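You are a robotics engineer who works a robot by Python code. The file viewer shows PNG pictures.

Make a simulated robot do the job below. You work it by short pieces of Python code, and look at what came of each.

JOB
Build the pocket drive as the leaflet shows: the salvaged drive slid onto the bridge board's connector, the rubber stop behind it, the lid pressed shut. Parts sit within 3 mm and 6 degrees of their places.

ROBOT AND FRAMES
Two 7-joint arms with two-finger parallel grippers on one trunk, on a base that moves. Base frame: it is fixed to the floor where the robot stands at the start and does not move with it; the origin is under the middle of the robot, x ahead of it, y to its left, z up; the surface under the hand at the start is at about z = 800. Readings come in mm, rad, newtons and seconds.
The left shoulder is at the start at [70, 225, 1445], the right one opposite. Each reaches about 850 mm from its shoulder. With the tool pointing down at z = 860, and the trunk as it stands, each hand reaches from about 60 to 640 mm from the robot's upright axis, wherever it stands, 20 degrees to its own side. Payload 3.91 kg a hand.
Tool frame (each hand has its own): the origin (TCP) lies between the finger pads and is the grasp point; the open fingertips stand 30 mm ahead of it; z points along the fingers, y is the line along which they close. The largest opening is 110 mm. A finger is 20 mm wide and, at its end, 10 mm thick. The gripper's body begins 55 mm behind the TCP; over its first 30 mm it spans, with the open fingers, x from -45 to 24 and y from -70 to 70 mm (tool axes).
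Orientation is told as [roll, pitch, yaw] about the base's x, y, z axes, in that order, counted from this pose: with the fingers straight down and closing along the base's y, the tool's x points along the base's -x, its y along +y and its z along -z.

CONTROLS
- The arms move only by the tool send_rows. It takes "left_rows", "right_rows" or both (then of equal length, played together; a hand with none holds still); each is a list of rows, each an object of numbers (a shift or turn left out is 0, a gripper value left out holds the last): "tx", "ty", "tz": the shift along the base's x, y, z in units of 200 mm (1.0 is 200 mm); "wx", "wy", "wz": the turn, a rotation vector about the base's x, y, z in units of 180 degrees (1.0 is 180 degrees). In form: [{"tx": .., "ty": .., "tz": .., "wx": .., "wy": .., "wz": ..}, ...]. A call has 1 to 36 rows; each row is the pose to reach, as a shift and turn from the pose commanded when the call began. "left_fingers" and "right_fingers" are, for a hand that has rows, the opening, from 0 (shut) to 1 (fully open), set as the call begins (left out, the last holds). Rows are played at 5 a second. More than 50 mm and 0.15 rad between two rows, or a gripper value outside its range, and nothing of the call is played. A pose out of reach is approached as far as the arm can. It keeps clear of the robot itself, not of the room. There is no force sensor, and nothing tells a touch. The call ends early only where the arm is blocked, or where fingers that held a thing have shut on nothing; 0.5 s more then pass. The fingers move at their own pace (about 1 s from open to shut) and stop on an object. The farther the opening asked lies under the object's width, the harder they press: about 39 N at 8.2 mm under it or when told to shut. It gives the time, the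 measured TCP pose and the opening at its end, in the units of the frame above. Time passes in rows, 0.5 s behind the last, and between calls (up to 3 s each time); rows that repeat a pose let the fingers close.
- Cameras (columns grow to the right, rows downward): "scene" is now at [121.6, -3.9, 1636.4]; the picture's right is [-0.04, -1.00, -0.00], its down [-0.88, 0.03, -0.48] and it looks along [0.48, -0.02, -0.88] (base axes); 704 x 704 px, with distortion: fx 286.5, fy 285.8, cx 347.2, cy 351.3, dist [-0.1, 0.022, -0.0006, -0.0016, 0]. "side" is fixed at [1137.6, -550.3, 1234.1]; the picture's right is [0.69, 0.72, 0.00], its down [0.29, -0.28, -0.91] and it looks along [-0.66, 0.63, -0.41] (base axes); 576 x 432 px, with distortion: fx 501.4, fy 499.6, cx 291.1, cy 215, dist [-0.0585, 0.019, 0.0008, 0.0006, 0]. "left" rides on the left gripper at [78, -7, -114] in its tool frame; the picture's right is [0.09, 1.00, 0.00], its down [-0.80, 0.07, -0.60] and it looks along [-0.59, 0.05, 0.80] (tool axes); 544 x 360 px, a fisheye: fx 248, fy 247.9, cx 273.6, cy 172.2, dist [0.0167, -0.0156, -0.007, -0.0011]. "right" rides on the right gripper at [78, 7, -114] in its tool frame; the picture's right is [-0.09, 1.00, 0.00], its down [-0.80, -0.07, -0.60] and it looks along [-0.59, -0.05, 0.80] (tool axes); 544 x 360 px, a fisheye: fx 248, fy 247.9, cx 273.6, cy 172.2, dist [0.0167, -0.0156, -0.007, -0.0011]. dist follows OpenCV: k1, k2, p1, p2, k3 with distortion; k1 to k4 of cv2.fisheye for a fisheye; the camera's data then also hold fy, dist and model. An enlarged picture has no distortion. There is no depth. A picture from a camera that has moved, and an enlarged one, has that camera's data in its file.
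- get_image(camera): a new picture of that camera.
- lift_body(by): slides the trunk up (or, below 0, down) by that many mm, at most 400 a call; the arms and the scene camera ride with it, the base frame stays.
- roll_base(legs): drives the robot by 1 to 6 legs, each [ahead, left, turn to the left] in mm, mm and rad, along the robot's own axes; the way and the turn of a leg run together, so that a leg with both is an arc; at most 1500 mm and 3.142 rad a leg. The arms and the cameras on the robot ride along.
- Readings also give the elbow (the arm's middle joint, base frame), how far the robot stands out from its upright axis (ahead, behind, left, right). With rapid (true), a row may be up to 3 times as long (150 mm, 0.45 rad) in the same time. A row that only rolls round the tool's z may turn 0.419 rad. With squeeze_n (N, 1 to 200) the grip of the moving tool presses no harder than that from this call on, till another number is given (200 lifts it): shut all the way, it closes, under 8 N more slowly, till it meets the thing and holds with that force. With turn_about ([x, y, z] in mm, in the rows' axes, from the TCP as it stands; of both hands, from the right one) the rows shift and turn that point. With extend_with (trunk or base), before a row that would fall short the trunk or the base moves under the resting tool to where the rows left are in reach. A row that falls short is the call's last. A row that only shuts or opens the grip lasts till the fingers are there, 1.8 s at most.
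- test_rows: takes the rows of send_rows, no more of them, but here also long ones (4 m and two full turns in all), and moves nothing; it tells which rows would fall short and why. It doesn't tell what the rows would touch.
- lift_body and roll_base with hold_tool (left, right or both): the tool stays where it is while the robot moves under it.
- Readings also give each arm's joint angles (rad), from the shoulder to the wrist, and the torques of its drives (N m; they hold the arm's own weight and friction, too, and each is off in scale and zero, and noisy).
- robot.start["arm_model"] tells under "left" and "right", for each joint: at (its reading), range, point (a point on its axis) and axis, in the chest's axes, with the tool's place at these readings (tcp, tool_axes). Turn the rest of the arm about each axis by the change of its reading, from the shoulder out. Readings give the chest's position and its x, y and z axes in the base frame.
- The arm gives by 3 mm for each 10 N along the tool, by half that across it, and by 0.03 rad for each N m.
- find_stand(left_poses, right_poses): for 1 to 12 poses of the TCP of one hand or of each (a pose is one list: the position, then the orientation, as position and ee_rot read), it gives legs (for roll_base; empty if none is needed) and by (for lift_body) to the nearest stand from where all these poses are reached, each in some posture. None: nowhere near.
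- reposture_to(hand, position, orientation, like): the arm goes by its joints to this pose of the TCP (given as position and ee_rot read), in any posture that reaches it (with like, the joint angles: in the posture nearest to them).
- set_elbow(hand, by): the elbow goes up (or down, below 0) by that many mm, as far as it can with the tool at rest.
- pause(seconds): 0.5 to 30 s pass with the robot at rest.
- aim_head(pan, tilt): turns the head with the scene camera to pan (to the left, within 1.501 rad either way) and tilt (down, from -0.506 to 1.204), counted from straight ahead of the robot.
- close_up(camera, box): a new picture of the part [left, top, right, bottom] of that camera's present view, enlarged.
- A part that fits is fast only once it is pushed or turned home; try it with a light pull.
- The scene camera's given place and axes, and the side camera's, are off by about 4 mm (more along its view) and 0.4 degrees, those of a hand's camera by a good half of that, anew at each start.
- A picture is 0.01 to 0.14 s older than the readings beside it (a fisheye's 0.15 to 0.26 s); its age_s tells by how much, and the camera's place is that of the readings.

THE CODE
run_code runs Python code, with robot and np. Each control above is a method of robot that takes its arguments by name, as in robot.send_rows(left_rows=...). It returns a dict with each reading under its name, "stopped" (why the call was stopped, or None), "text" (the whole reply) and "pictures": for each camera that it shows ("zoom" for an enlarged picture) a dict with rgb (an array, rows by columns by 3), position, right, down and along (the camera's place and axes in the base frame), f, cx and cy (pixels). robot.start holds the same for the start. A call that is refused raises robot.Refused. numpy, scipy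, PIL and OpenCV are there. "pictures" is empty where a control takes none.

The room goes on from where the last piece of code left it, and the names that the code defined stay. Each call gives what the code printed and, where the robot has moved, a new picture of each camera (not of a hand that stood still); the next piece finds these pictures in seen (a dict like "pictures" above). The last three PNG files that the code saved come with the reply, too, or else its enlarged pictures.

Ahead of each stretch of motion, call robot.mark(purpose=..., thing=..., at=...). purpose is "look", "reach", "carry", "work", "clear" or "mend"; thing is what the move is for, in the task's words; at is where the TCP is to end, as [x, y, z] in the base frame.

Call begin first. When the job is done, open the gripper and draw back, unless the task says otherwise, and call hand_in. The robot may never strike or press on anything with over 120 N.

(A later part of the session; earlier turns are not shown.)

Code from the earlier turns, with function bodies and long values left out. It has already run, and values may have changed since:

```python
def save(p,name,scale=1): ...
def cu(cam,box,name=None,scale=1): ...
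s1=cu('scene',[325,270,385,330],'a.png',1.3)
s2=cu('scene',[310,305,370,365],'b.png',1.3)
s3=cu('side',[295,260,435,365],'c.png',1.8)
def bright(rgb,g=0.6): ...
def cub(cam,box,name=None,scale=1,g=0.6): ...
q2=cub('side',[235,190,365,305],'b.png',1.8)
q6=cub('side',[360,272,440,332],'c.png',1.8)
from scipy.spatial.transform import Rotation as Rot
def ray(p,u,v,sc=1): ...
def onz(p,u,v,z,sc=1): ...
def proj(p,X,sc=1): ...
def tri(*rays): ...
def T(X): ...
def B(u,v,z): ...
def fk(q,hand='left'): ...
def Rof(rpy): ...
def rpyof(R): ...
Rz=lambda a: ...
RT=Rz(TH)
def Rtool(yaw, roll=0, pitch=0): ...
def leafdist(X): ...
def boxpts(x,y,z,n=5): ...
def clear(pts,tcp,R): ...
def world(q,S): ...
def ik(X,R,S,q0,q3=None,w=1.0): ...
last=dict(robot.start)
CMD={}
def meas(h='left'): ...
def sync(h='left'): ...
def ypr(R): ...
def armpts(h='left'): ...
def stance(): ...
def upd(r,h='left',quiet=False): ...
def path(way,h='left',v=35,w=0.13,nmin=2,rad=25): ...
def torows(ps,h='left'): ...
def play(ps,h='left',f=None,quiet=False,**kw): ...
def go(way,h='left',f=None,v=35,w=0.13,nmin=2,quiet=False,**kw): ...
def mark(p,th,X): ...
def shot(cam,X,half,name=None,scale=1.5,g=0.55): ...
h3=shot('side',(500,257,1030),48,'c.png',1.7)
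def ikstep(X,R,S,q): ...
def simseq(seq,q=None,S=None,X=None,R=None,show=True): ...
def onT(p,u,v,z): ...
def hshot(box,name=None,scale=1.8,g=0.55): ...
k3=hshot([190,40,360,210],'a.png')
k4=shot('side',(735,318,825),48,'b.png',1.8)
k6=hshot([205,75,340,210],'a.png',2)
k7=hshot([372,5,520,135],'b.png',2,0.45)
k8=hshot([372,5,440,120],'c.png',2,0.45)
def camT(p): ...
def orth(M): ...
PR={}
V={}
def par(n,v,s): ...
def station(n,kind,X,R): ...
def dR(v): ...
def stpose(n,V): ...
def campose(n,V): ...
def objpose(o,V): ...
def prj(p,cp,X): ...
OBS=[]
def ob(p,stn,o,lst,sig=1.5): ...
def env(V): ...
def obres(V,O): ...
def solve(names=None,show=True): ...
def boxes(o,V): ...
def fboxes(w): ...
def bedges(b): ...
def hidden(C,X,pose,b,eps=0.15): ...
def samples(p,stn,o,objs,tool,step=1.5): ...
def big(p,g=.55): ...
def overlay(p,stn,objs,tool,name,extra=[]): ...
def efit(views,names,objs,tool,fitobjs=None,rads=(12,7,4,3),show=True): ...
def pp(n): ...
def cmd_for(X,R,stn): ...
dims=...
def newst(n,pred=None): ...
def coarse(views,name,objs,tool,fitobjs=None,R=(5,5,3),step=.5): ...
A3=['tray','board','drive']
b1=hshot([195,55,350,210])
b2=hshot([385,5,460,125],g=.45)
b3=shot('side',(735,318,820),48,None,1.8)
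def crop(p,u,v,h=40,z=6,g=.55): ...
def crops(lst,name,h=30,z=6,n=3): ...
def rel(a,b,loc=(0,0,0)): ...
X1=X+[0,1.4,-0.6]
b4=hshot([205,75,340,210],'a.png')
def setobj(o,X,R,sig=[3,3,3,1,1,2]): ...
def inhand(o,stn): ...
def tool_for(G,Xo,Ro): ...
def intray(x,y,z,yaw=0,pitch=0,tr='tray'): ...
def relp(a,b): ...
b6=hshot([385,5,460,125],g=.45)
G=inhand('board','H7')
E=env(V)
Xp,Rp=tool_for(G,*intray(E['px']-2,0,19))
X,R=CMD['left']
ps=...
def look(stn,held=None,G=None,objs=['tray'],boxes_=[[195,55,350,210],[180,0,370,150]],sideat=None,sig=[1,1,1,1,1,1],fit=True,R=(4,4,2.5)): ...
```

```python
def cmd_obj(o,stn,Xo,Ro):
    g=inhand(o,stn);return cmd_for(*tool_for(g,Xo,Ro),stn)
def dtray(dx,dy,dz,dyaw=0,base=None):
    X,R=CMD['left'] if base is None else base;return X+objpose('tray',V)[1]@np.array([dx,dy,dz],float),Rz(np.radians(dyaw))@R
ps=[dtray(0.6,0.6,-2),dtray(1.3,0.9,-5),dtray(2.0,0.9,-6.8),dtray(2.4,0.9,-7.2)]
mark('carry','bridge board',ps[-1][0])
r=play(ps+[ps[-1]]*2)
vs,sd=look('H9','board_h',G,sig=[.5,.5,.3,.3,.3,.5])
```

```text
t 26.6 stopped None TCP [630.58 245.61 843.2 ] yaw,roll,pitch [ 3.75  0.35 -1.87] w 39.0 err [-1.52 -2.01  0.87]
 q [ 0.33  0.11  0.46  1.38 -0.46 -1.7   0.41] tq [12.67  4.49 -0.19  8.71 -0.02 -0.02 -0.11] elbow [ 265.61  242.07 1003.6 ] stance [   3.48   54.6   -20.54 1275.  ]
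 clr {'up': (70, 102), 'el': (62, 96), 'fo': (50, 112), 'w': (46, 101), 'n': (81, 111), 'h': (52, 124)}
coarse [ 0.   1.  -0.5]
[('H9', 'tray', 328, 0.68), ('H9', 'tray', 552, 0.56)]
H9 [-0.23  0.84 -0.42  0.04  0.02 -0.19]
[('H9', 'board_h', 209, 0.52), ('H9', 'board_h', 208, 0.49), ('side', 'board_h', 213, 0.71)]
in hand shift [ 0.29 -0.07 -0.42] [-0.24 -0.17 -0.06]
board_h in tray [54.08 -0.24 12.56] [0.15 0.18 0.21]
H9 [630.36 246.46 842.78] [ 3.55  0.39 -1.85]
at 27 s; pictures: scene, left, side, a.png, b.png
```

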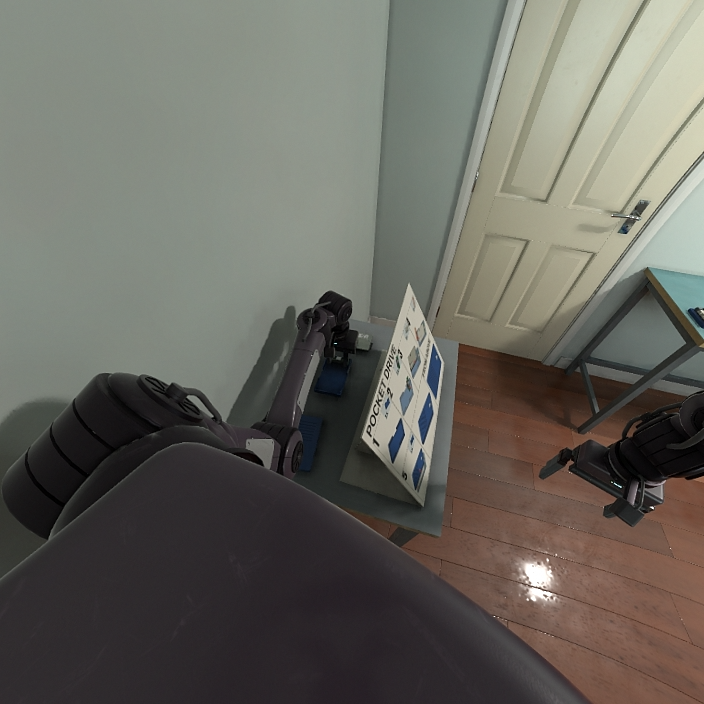

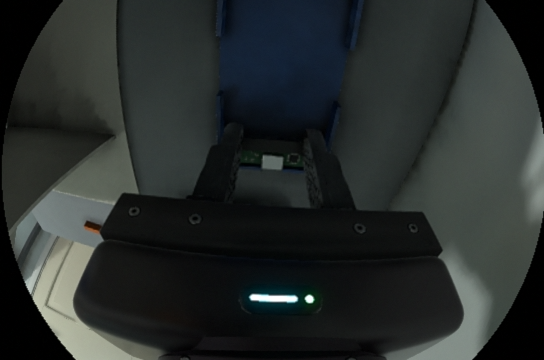

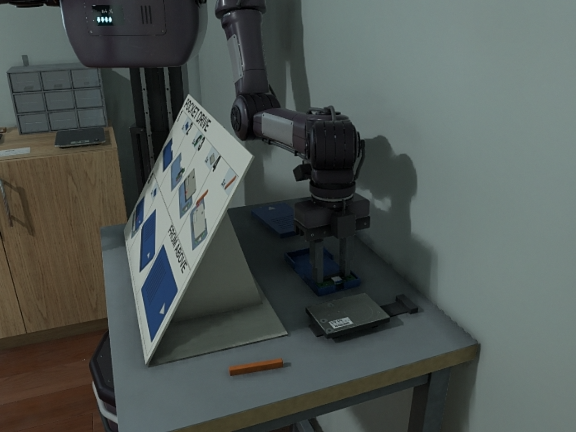

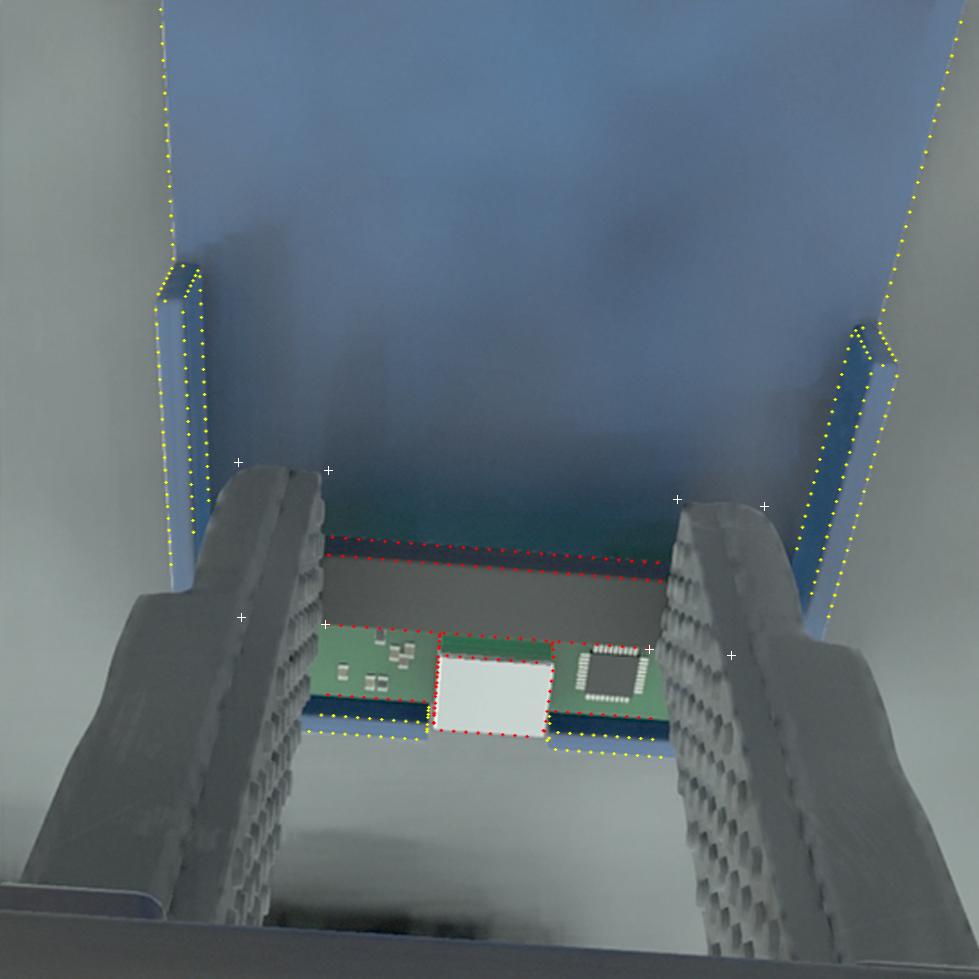

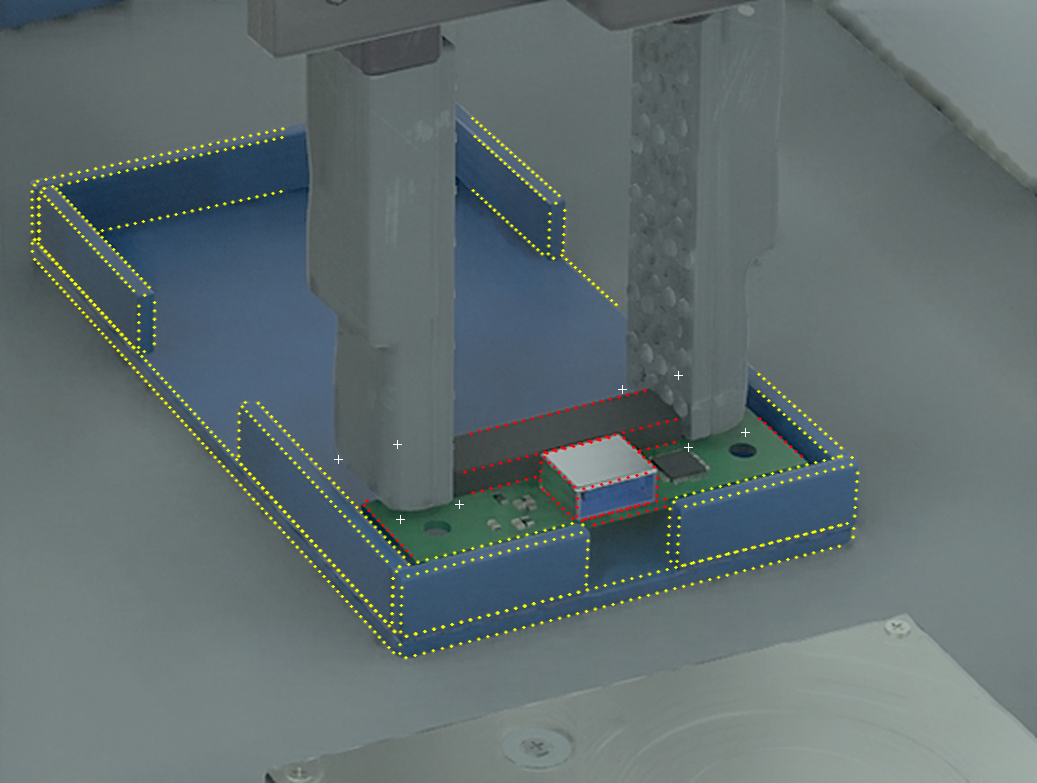

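```python
ps=[dtray(1.2,0.2,-0.3,-.1),dtray(2.0,0.3,-0.8,-.15),dtray(2.0,0.3,-1.6,-.15),dtray(2.0,0.3,-3,-.15),dtray(2.0,0.3,-4.4,-.15)]
mark('carry','bridge board',ps[-1][0])
r=play(ps+[ps[-1]])
vs,sd=look('H10','board_h',G,sig=[.5,.5,.3,.3,.3,.5])
```

```text
t 27.9 stopped None TCP [631.45 247.17 838.7 ] yaw,roll,pitch [ 3.17  0.65 -2.37] w 39.0 err [-2.63 -0.87  0.77]
 q [ 0.33  0.12  0.45  1.36 -0.46 -1.68  0.41] tq [12.56  4.96  0.17  8.93 -0.09  0.07 -0.1 ] elbow [267.61 243.24 999.  ] stance [   3.57   54.64  -20.54 1275.  ]
 clr {'up': (70, 103), 'el': (60, 98), 'fo': (49, 114), 'w': (45, 102), 'n': (81, 112), 'h': (51, 128)}
coarse [ 1.  -0.5  0.5]
[('H10', 'tray', 341, 0.5), ('H10', 'tray', 535, 0.5)]
H10 [ 0.75 -0.6   0.58 -0.05  0.1  -0.13]
[('H10', 'board_h', 175, 0.52), ('H10', 'board_h', 180, 0.51), ('side', 'board_h', 183, 0.51)]
in hand shift [ 0.11  0.01 -0.05] [-0.13  0.    0.06]
board_h in tray [56.36 -0.17  8.82] [ 0.25 -0.08 -0.4 ]
H10 [632.2  246.57 839.28] [ 3.05  0.6  -2.28]
at 28 s; pictures: scene, left, side, a.png, b.png
```

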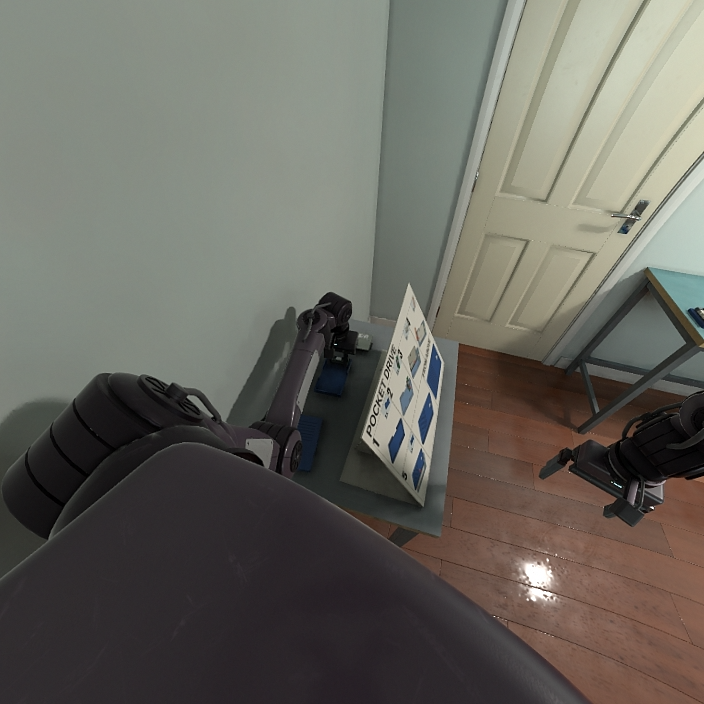

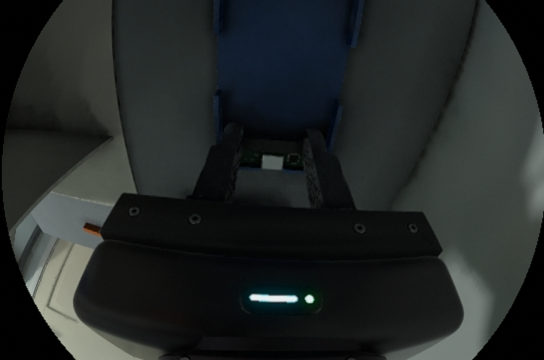

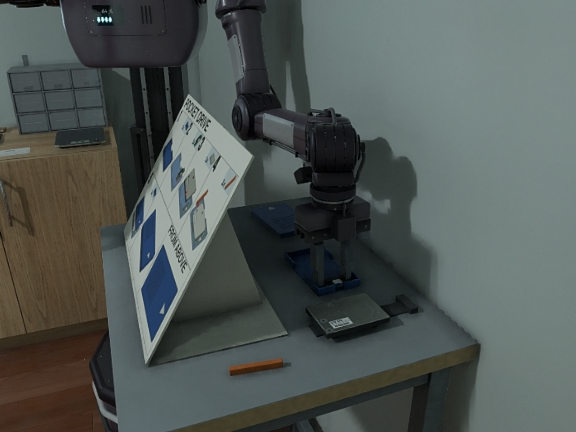

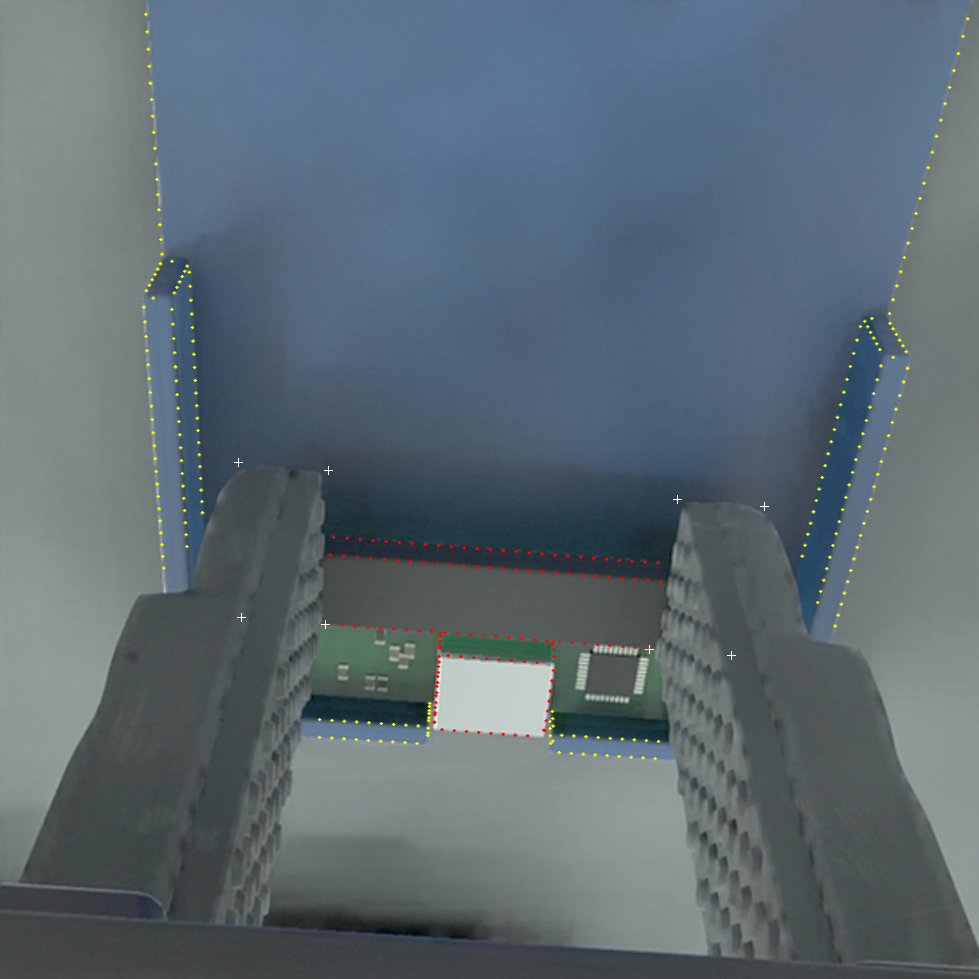

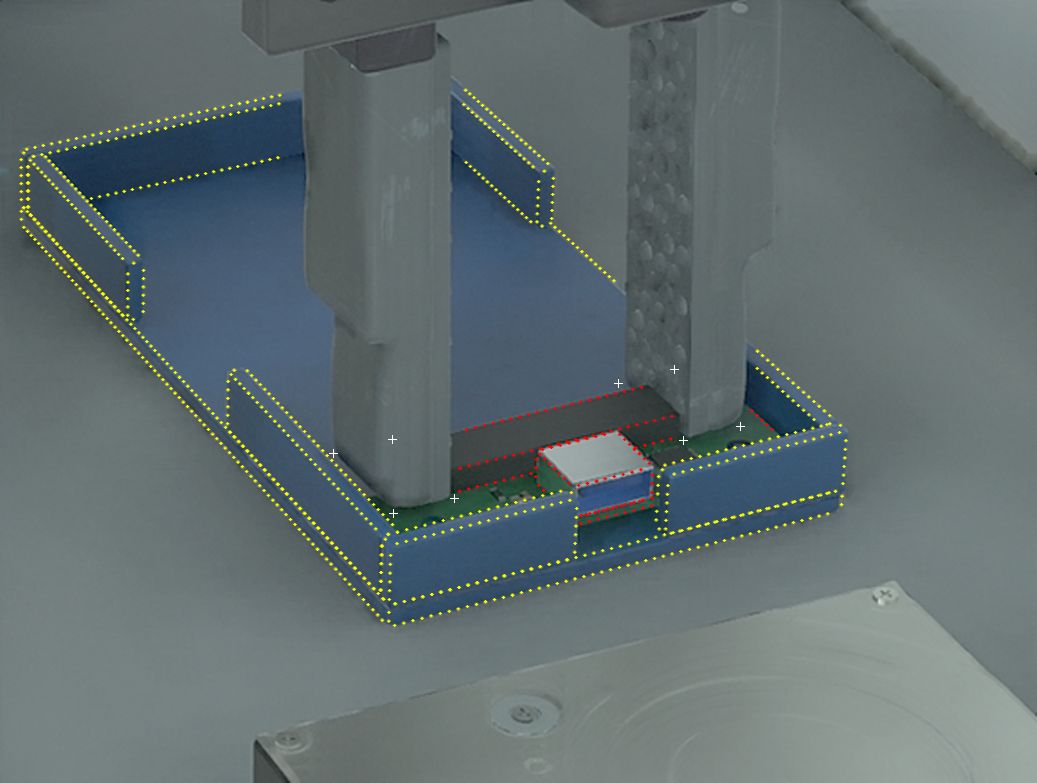

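```python
base0=CMD['left']
ps=[dtray(-.2,0,-1.5,.1),dtray(-.3,0,-3,.15),dtray(-.3,0,-4.5,.15),dtray(-.3,0,-6,.15),dtray(-.3,0,-7.5,.15),dtray(-.3,0,-8.5,.15)]
mark('work','bridge board',dtray(0,0,-3.7)[0])
r=play(ps+[ps[-1]])
vs,sd=look('H11','board_h',G,sig=[.5,.5,.5,.5,.8,.5])
def force(tq0,tq=None):
    C=np.array(last['chest axes']).T;pp_,aa,tcp,R=fk(last['left_joint angles'])
    J=np.cross(aa,(tcp+R@[0,0,28]-pp_)/1000);d=np.array(last['left_joint torques'] if tq is None else tq)-np.array(tq0)
    w=np.array([1/.4,1/.3,1/.25,1/.2,1/.1,1/.1,1/.1])
    return RT.T@C@np.linalg.lstsq(J*w[:,None],d*w,rcond=None)[0]
print('force by hand',force([12.7,4.7,0,8.8,0,0.04,-0.1]))
```

```text
t 29.4 stopped None TCP [632.07 246.46 833.8 ] yaw,roll,pitch [ 3.12  0.37 -2.62] w 39.0 err [-1.71 -1.57  4.37]
 q [ 0.33  0.12  0.45  1.35 -0.46 -1.66  0.41] tq [ 9.48  4.07  0.07  5.18  0.1   0.31 -0.08] elbow [ 270.1   243.52 1003.  ] stance [   2.93   55.13  -20.54 1275.3 ]
 clr {'up': (68, 105), 'el': (58, 100), 'fo': (48, 116), 'w': (44, 104), 'n': (79, 114), 'h': (52, 130)}
coarse [0.  1.  0.5]
[('H11', 'tray', 365, 0.65), ('H11', 'tray', 511, 0.59)]
H11 [-0.25  0.81  0.71 -0.05  0.15 -0.08]
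[('H11', 'board_h', 194, 0.53), ('H11', 'board_h', 195, 0.5), ('side', 'board_h', 138, 0.29)]
in hand shift [ 0.3  -0.03 -0.34] [-0.03 -0.1   0.02]
board_h in tray [55.91  0.34  4.37] [-0.14 -0.36 -0.4 ]
H11 [631.82 247.26 834.51] [ 3.03  0.32 -2.47]
force by hand [  2.43   0.94 -10.64]
at 29 s; pictures: scene, left, side, a.png, b.png
```

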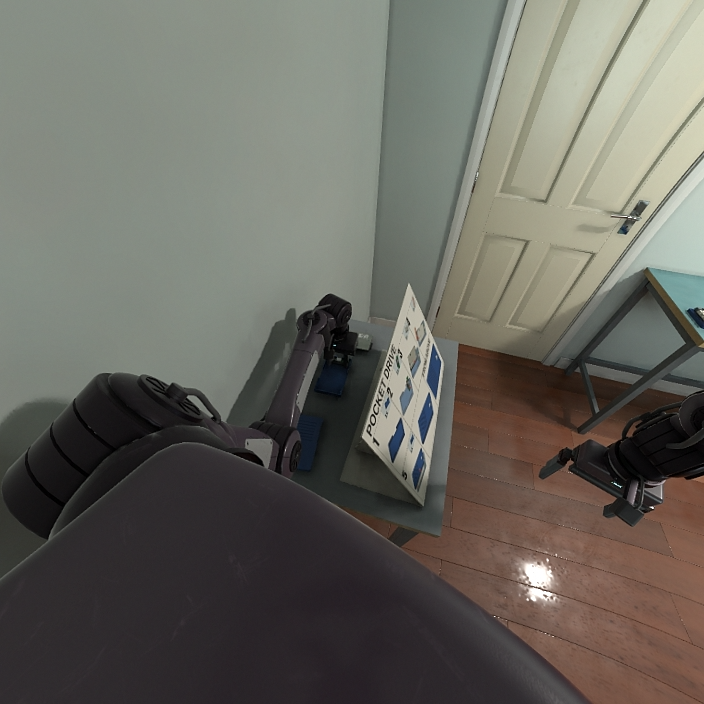

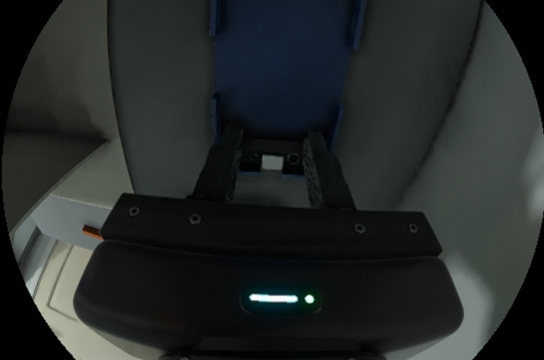

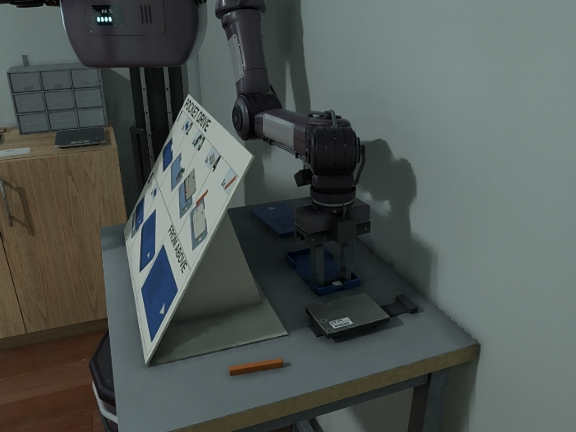

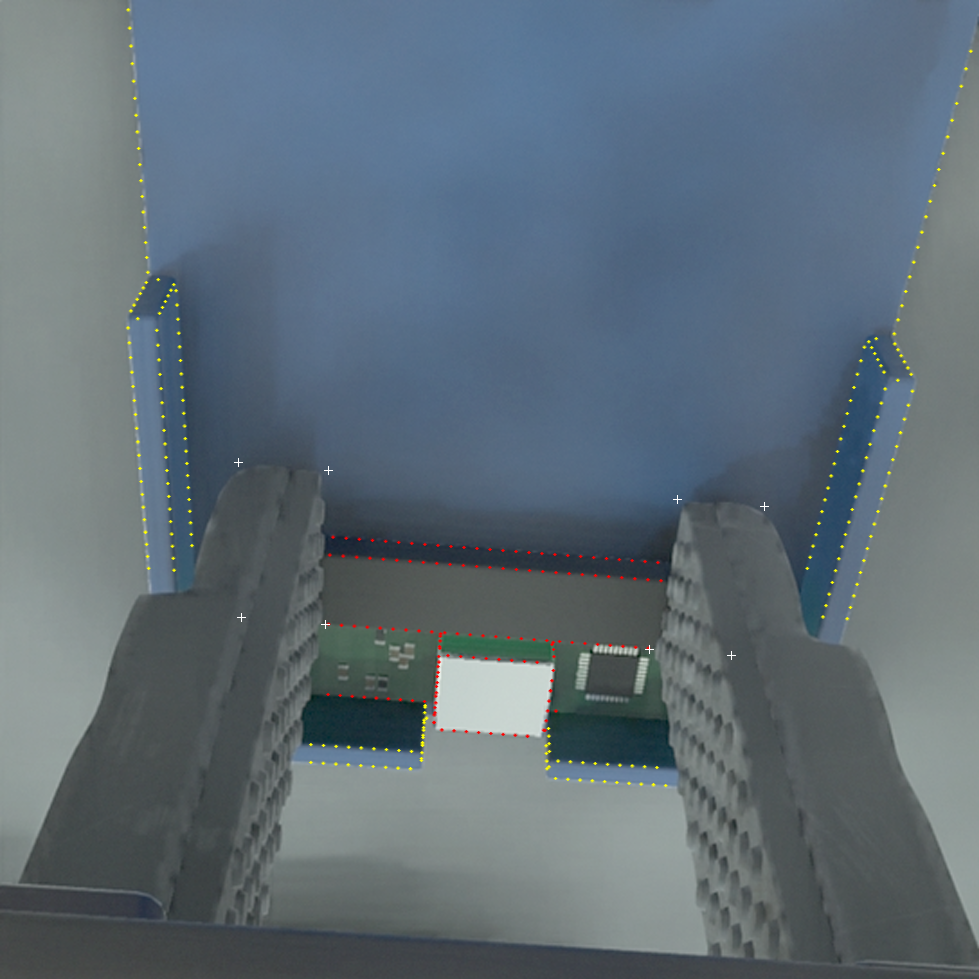

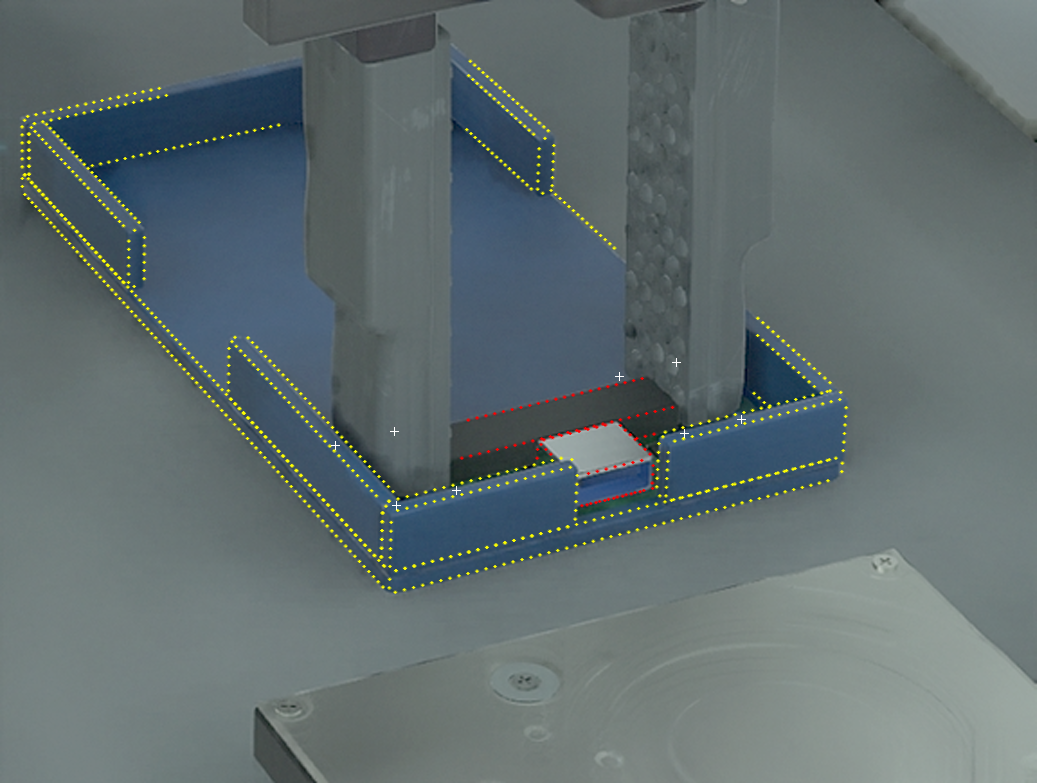

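```python
pressed=CMD['left']
ps=[dtray(0,0,3),dtray(0,0,5.2),dtray(0,0,6.2)]
mark('work','bridge board',ps[-1][0])
r=play(ps+[ps[-1]])
vs,sd=look('H12','board_h',G,sig=[.5,.5,.5,.5,.8,.5])
print('force by hand',force([12.7,4.7,0,8.8,0,0.04,-0.1]))
```

```text
t 30.3 stopped None TCP [631.59 246.58 836.2 ] yaw,roll,pitch [ 3.69  0.55 -2.26] w 39.0 err [-2.19 -1.45  0.57]
 q [ 0.33  0.12  0.45  1.36 -0.46 -1.67  0.41] tq [12.45  4.27 -0.05  9.05 -0.05 -0.05 -0.09] elbow [ 267.97  241.87 1000.1 ] stance [   5.19   55.43  -20.54 1275.4 ]
 clr {'up': (68, 104), 'el': (58, 99), 'fo': (48, 116), 'w': (44, 104), 'n': (79, 114), 'h': (51, 129)}
coarse [ 0.5  1.  -1.5]
[('H12', 'tray', 349, 0.54), ('H12', 'tray', 494, 0.51)]
H12 [ 0.26  0.79 -1.53 -0.09 -0.   -0.23]
[('H12', 'board_h', 207, 0.49), ('H12', 'board_h', 209, 0.49), ('side', 'board_h', 142, 0.54)]
in hand shift [ 0.7  -0.02 -1.01] [-0.11  0.04  0.03]
board_h in tray [55.41  0.62  5.13] [ 0.06 -0.03  0.04]
H12 [631.85 247.37 834.67] [ 3.47  0.45 -2.27]
force by hand [-0.81 -0.56  0.81]
at 30 s; pictures: scene, side, a.png, b.png
```

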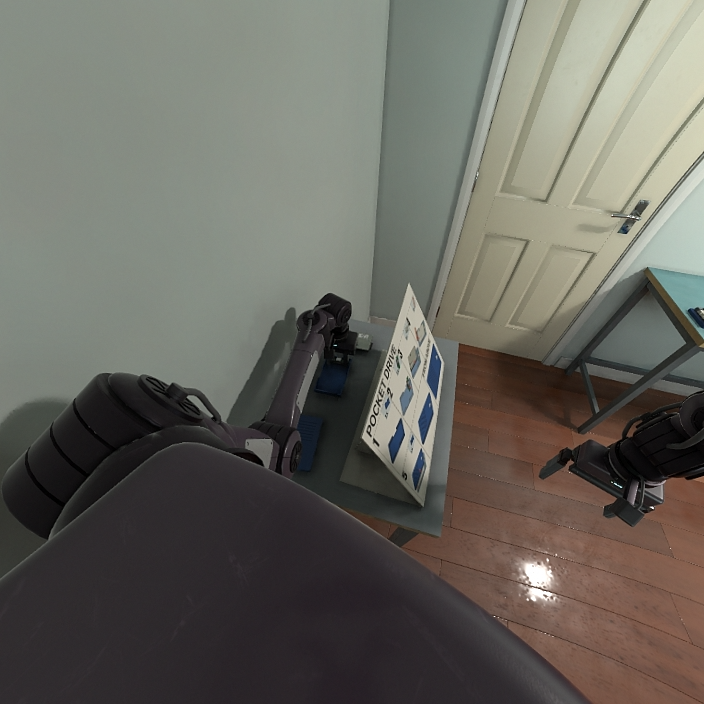

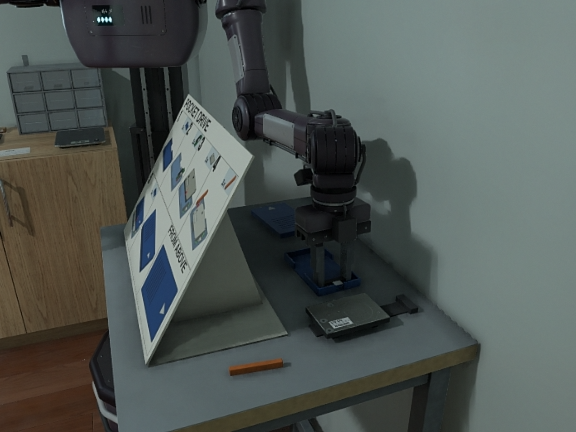

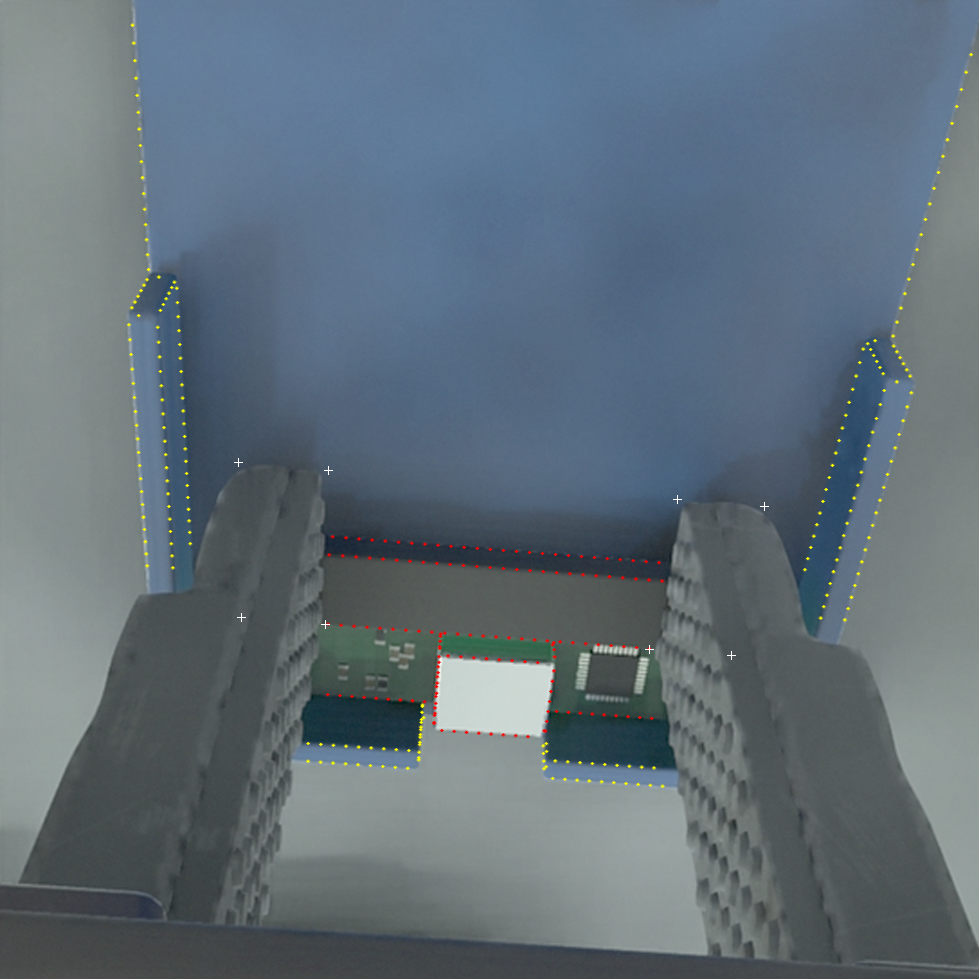

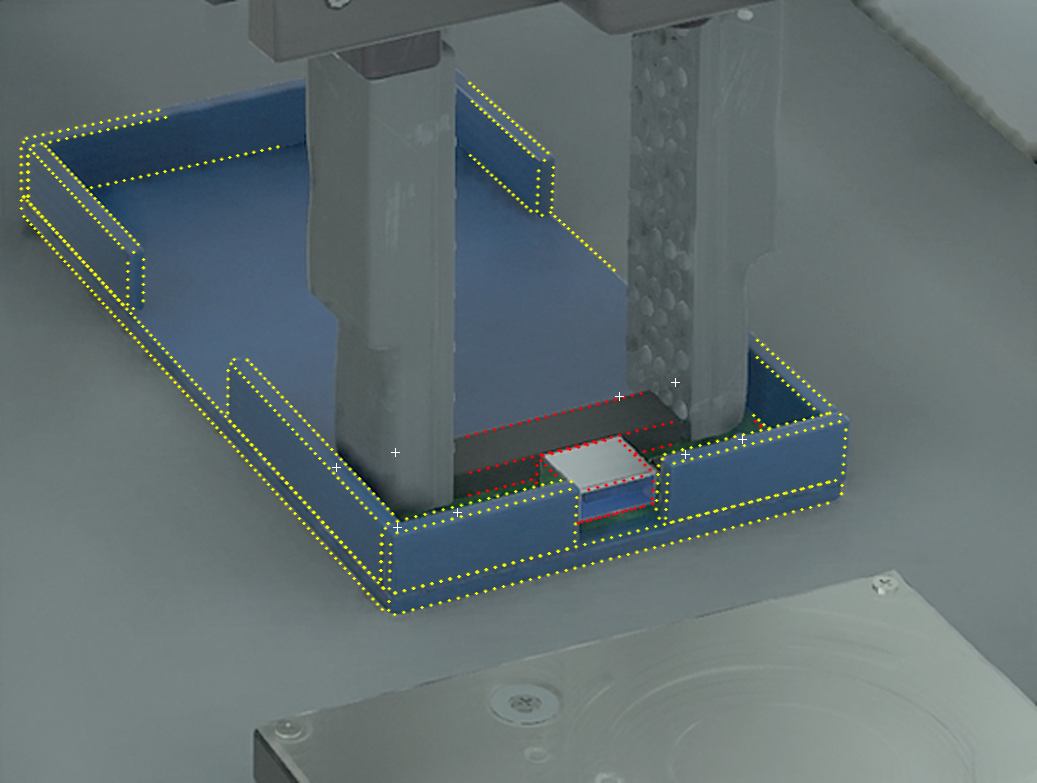

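```python
ps=[dtray(0,-.3,-2),dtray(0,-.3,-5),dtray(0,-.3,-8),dtray(0,-.3,-10.5),dtray(0,-.3,-10.5),dtray(0,-.3,-6),dtray(0,-.3,-2.8)]
mark('work','bridge board',ps[-1][0])
r=play(ps)
print('force by hand',force([12.7,4.7,0,8.8,0,0.04,-0.1]))
ps=[dtray(0,0,0.2),dtray(0,0,0.5),dtray(0,0,1),dtray(0,0,4),dtray(0,0,11),dtray(0,0,18)]
mark('clear','bridge board',ps[-1][0])
r=play(ps,f=45)
setobj('board',*intray(56,0,4.8),[1,1,1,1,1,1])
vs,sd=look('H13',objs=['tray','board'])
efit(vs,['board'],['tray','board'],'H13',fitobjs=['board'],rads=(7,4,3));relp('board','tray')
```

```text
t 31.9 stopped None TCP [632.21 247.17 833.8 ] yaw,roll,pitch [ 3.69  0.44 -2.38] w 39.0 err [-1.59 -0.56  0.97]
 q [ 0.33  0.12  0.45  1.35 -0.45 -1.66  0.41] tq [11.94  3.45 -0.65  7.57  0.08  0.11 -0.02] elbow [ 267.72  242.2  1000.8 ] stance [   4.85   54.96  -20.54 1275.7 ]
 clr {'up': (69, 104), 'el': (59, 99), 'fo': (49, 115), 'w': (45, 103), 'n': (80, 113), 'h': (51, 130)}
force by hand [ 0.12 -1.46 -3.02]
t 33.8 stopped None TCP [632.72 246.73 851.5 ] yaw,roll,pitch [ 3.69  0.44 -2.38] w 44.9 err [-1.08 -1.    0.67]
 q [ 0.34  0.1   0.46  1.4  -0.46 -1.71  0.4 ] tq [13.3   4.59 -0.53  8.35  0.07 -0.02 -0.07] elbow [268.49 238.3  998.2 ] stance [   6.97   53.79  -20.54 1274.7 ]
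 clr {'up': (71, 98), 'el': (64, 94), 'fo': (50, 110), 'w': (46, 100), 'n': (80, 110), 'h': (51, 121)}
coarse [-1.5  1.5 -2.5]
[('H13', 'tray', 344, 0.53), ('H13', 'board', 193, 0.75), ('H13', 'tray', 586, 0.52), ('H13', 'board', 206, 0.52)]
H13 [-1.51  1.3  -2.82 -0.05  0.   -0.12]
H13 [631.21 248.02 848.68] [ 3.57  0.38 -2.38]
[]
board [732.44 328.34 811.37  -0.25  -0.15  91.47]
board in tray [146.12  74.32  11.25] [-0.25 -0.15 88.07]
at 34 s; pictures: scene, left, side, a.png, b.png
```

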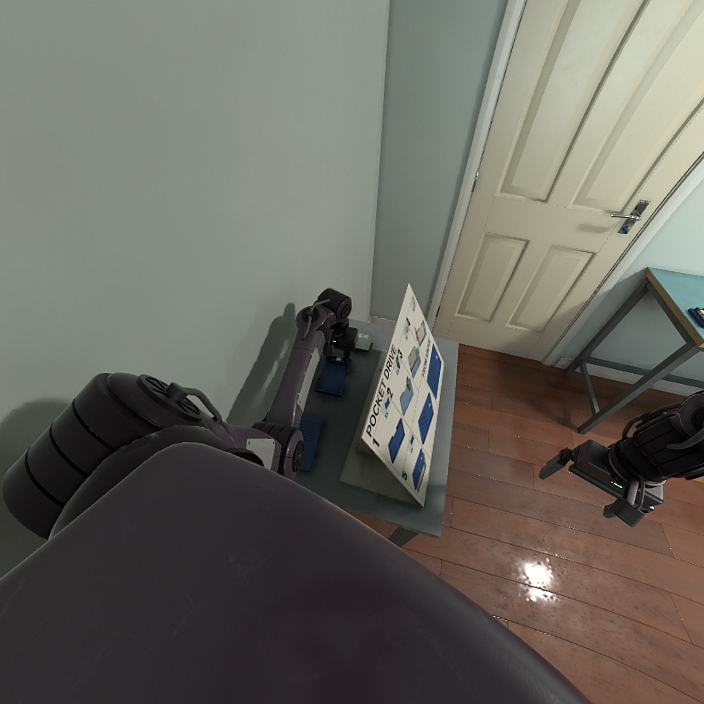

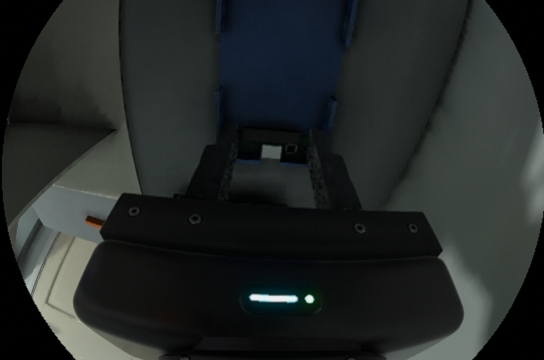

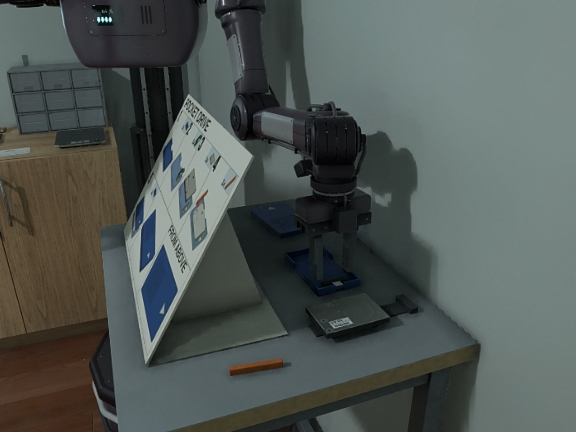

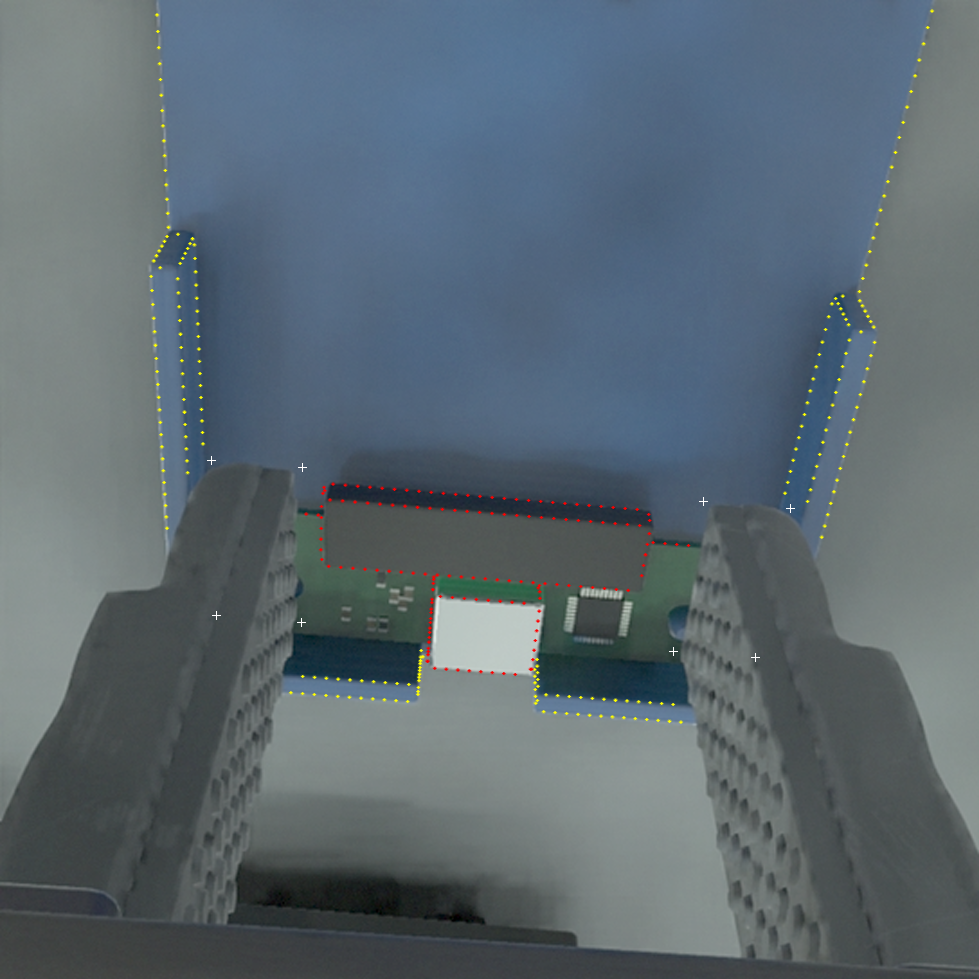

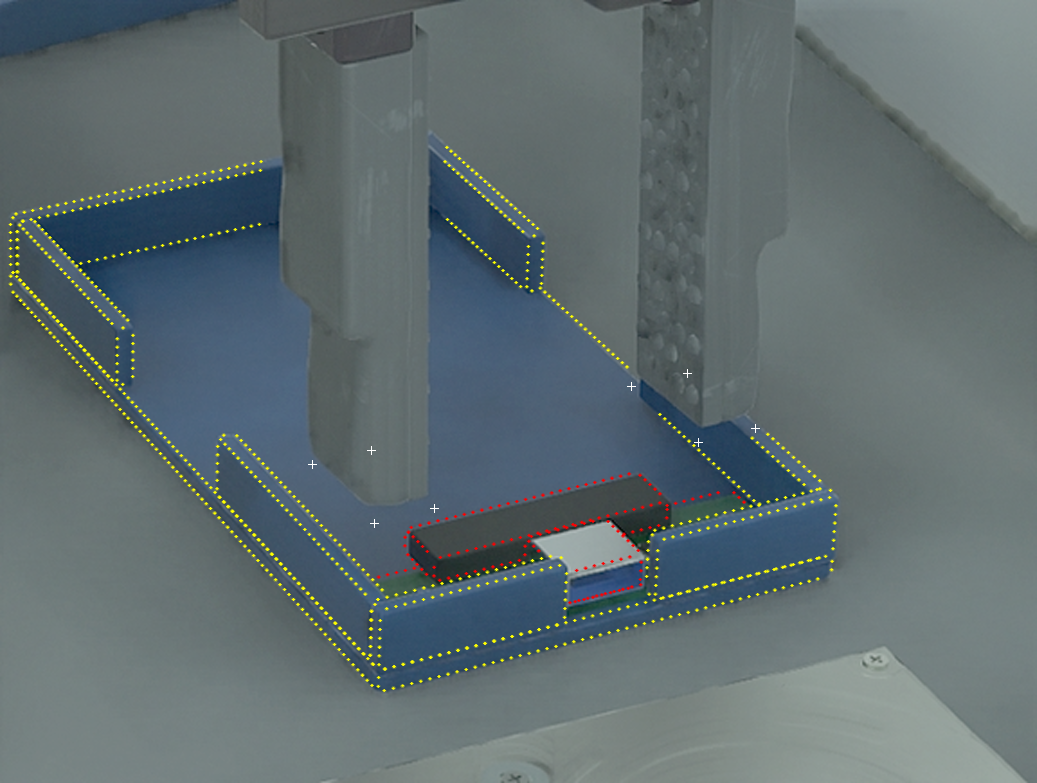

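```python
setobj('board_t',*intray(56,0,4.8),[1,1,1,1,1,1]);efit(vs,['board_t'],['tray','board_t'],'H13',fitobjs=['board_t'],rads=(7,4,3));relp('board_t','tray')
Xd,Rd=objpose('drive',V);Rg=Rtool(V['drive'][5]);Xg=Xd+Rd@np.array([1.5,0,-6.6+30]);print(Xg)
off=np.array([1.2,1.3,0]);X,R=CMD['left']
mark('reach','salvaged drive',Xg)
ps=path([(X+[18,-4,12],Rtool(18)),(Xg+off+[-4,0,22],Rtool(88)),(Xg+off+[0,0,12],Rg,12),(Xg+off+[0,0,2],Rg,7),(Xg+off,Rg,2)],v=30,w=.14)
r=play(ps+[ps[-1]],f=88)
vs,sd=look('H14',objs=['drive','tray','board_t'],boxes_=[[170,20,380,215],[385,60,470,200]],sideat=(736,222,818))
print(rel('H14','drive',(0,0,30)))
```

```text
[('H13', 'board_t', 233, 0.48), ('H13', 'board_t', 238, 0.29)]
board_t [646.79 249.21 805.09   0.13  -0.09   3.26]
board_t in tray [55.93  0.42  4.97] [ 0.13 -0.09 -0.15]
[735.84 223.45 842.21]
t 38.2 stopped None TCP [736.11 223.65 841.3 ] yaw,roll,pitch [92.1   0.16  0.29] w 88.2 err [-0.93 -1.1  -0.91]
 q [ 0.78  0.21  0.23  0.7   0.21 -1.5   1.45] tq [18.78  3.8  -0.18  9.08  0.06 -0.08 -0.13] elbow [ 374.2   227.79 1081.8 ] stance [   6.64   54.3   -20.54 1275.6 ]
 clr {'up': (70, 73), 'el': (75, 63), 'fo': (95, 71), 'w': (94, 67), 'n': (104, 89), 'h': (100, 64)}
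coarse [0.  0.5 2.5]
[('H14', 'drive', 330, 0.49), ('H14', 'tray', 152, 0.77), ('H14', 'board_t', 23, 0.24), ('H14', 'tray', 634, 0.85), ('H14', 'board_t', 79, 0.39)]
H14 [0.09 0.25 1.83 0.34 0.32 0.03]
H14 [736.2  223.9  843.13] [92.13  0.5   0.61]
[ 2.21 -0.07 -5.68]
at 38 s; pictures: scene, left, side, a.png, b.png
```

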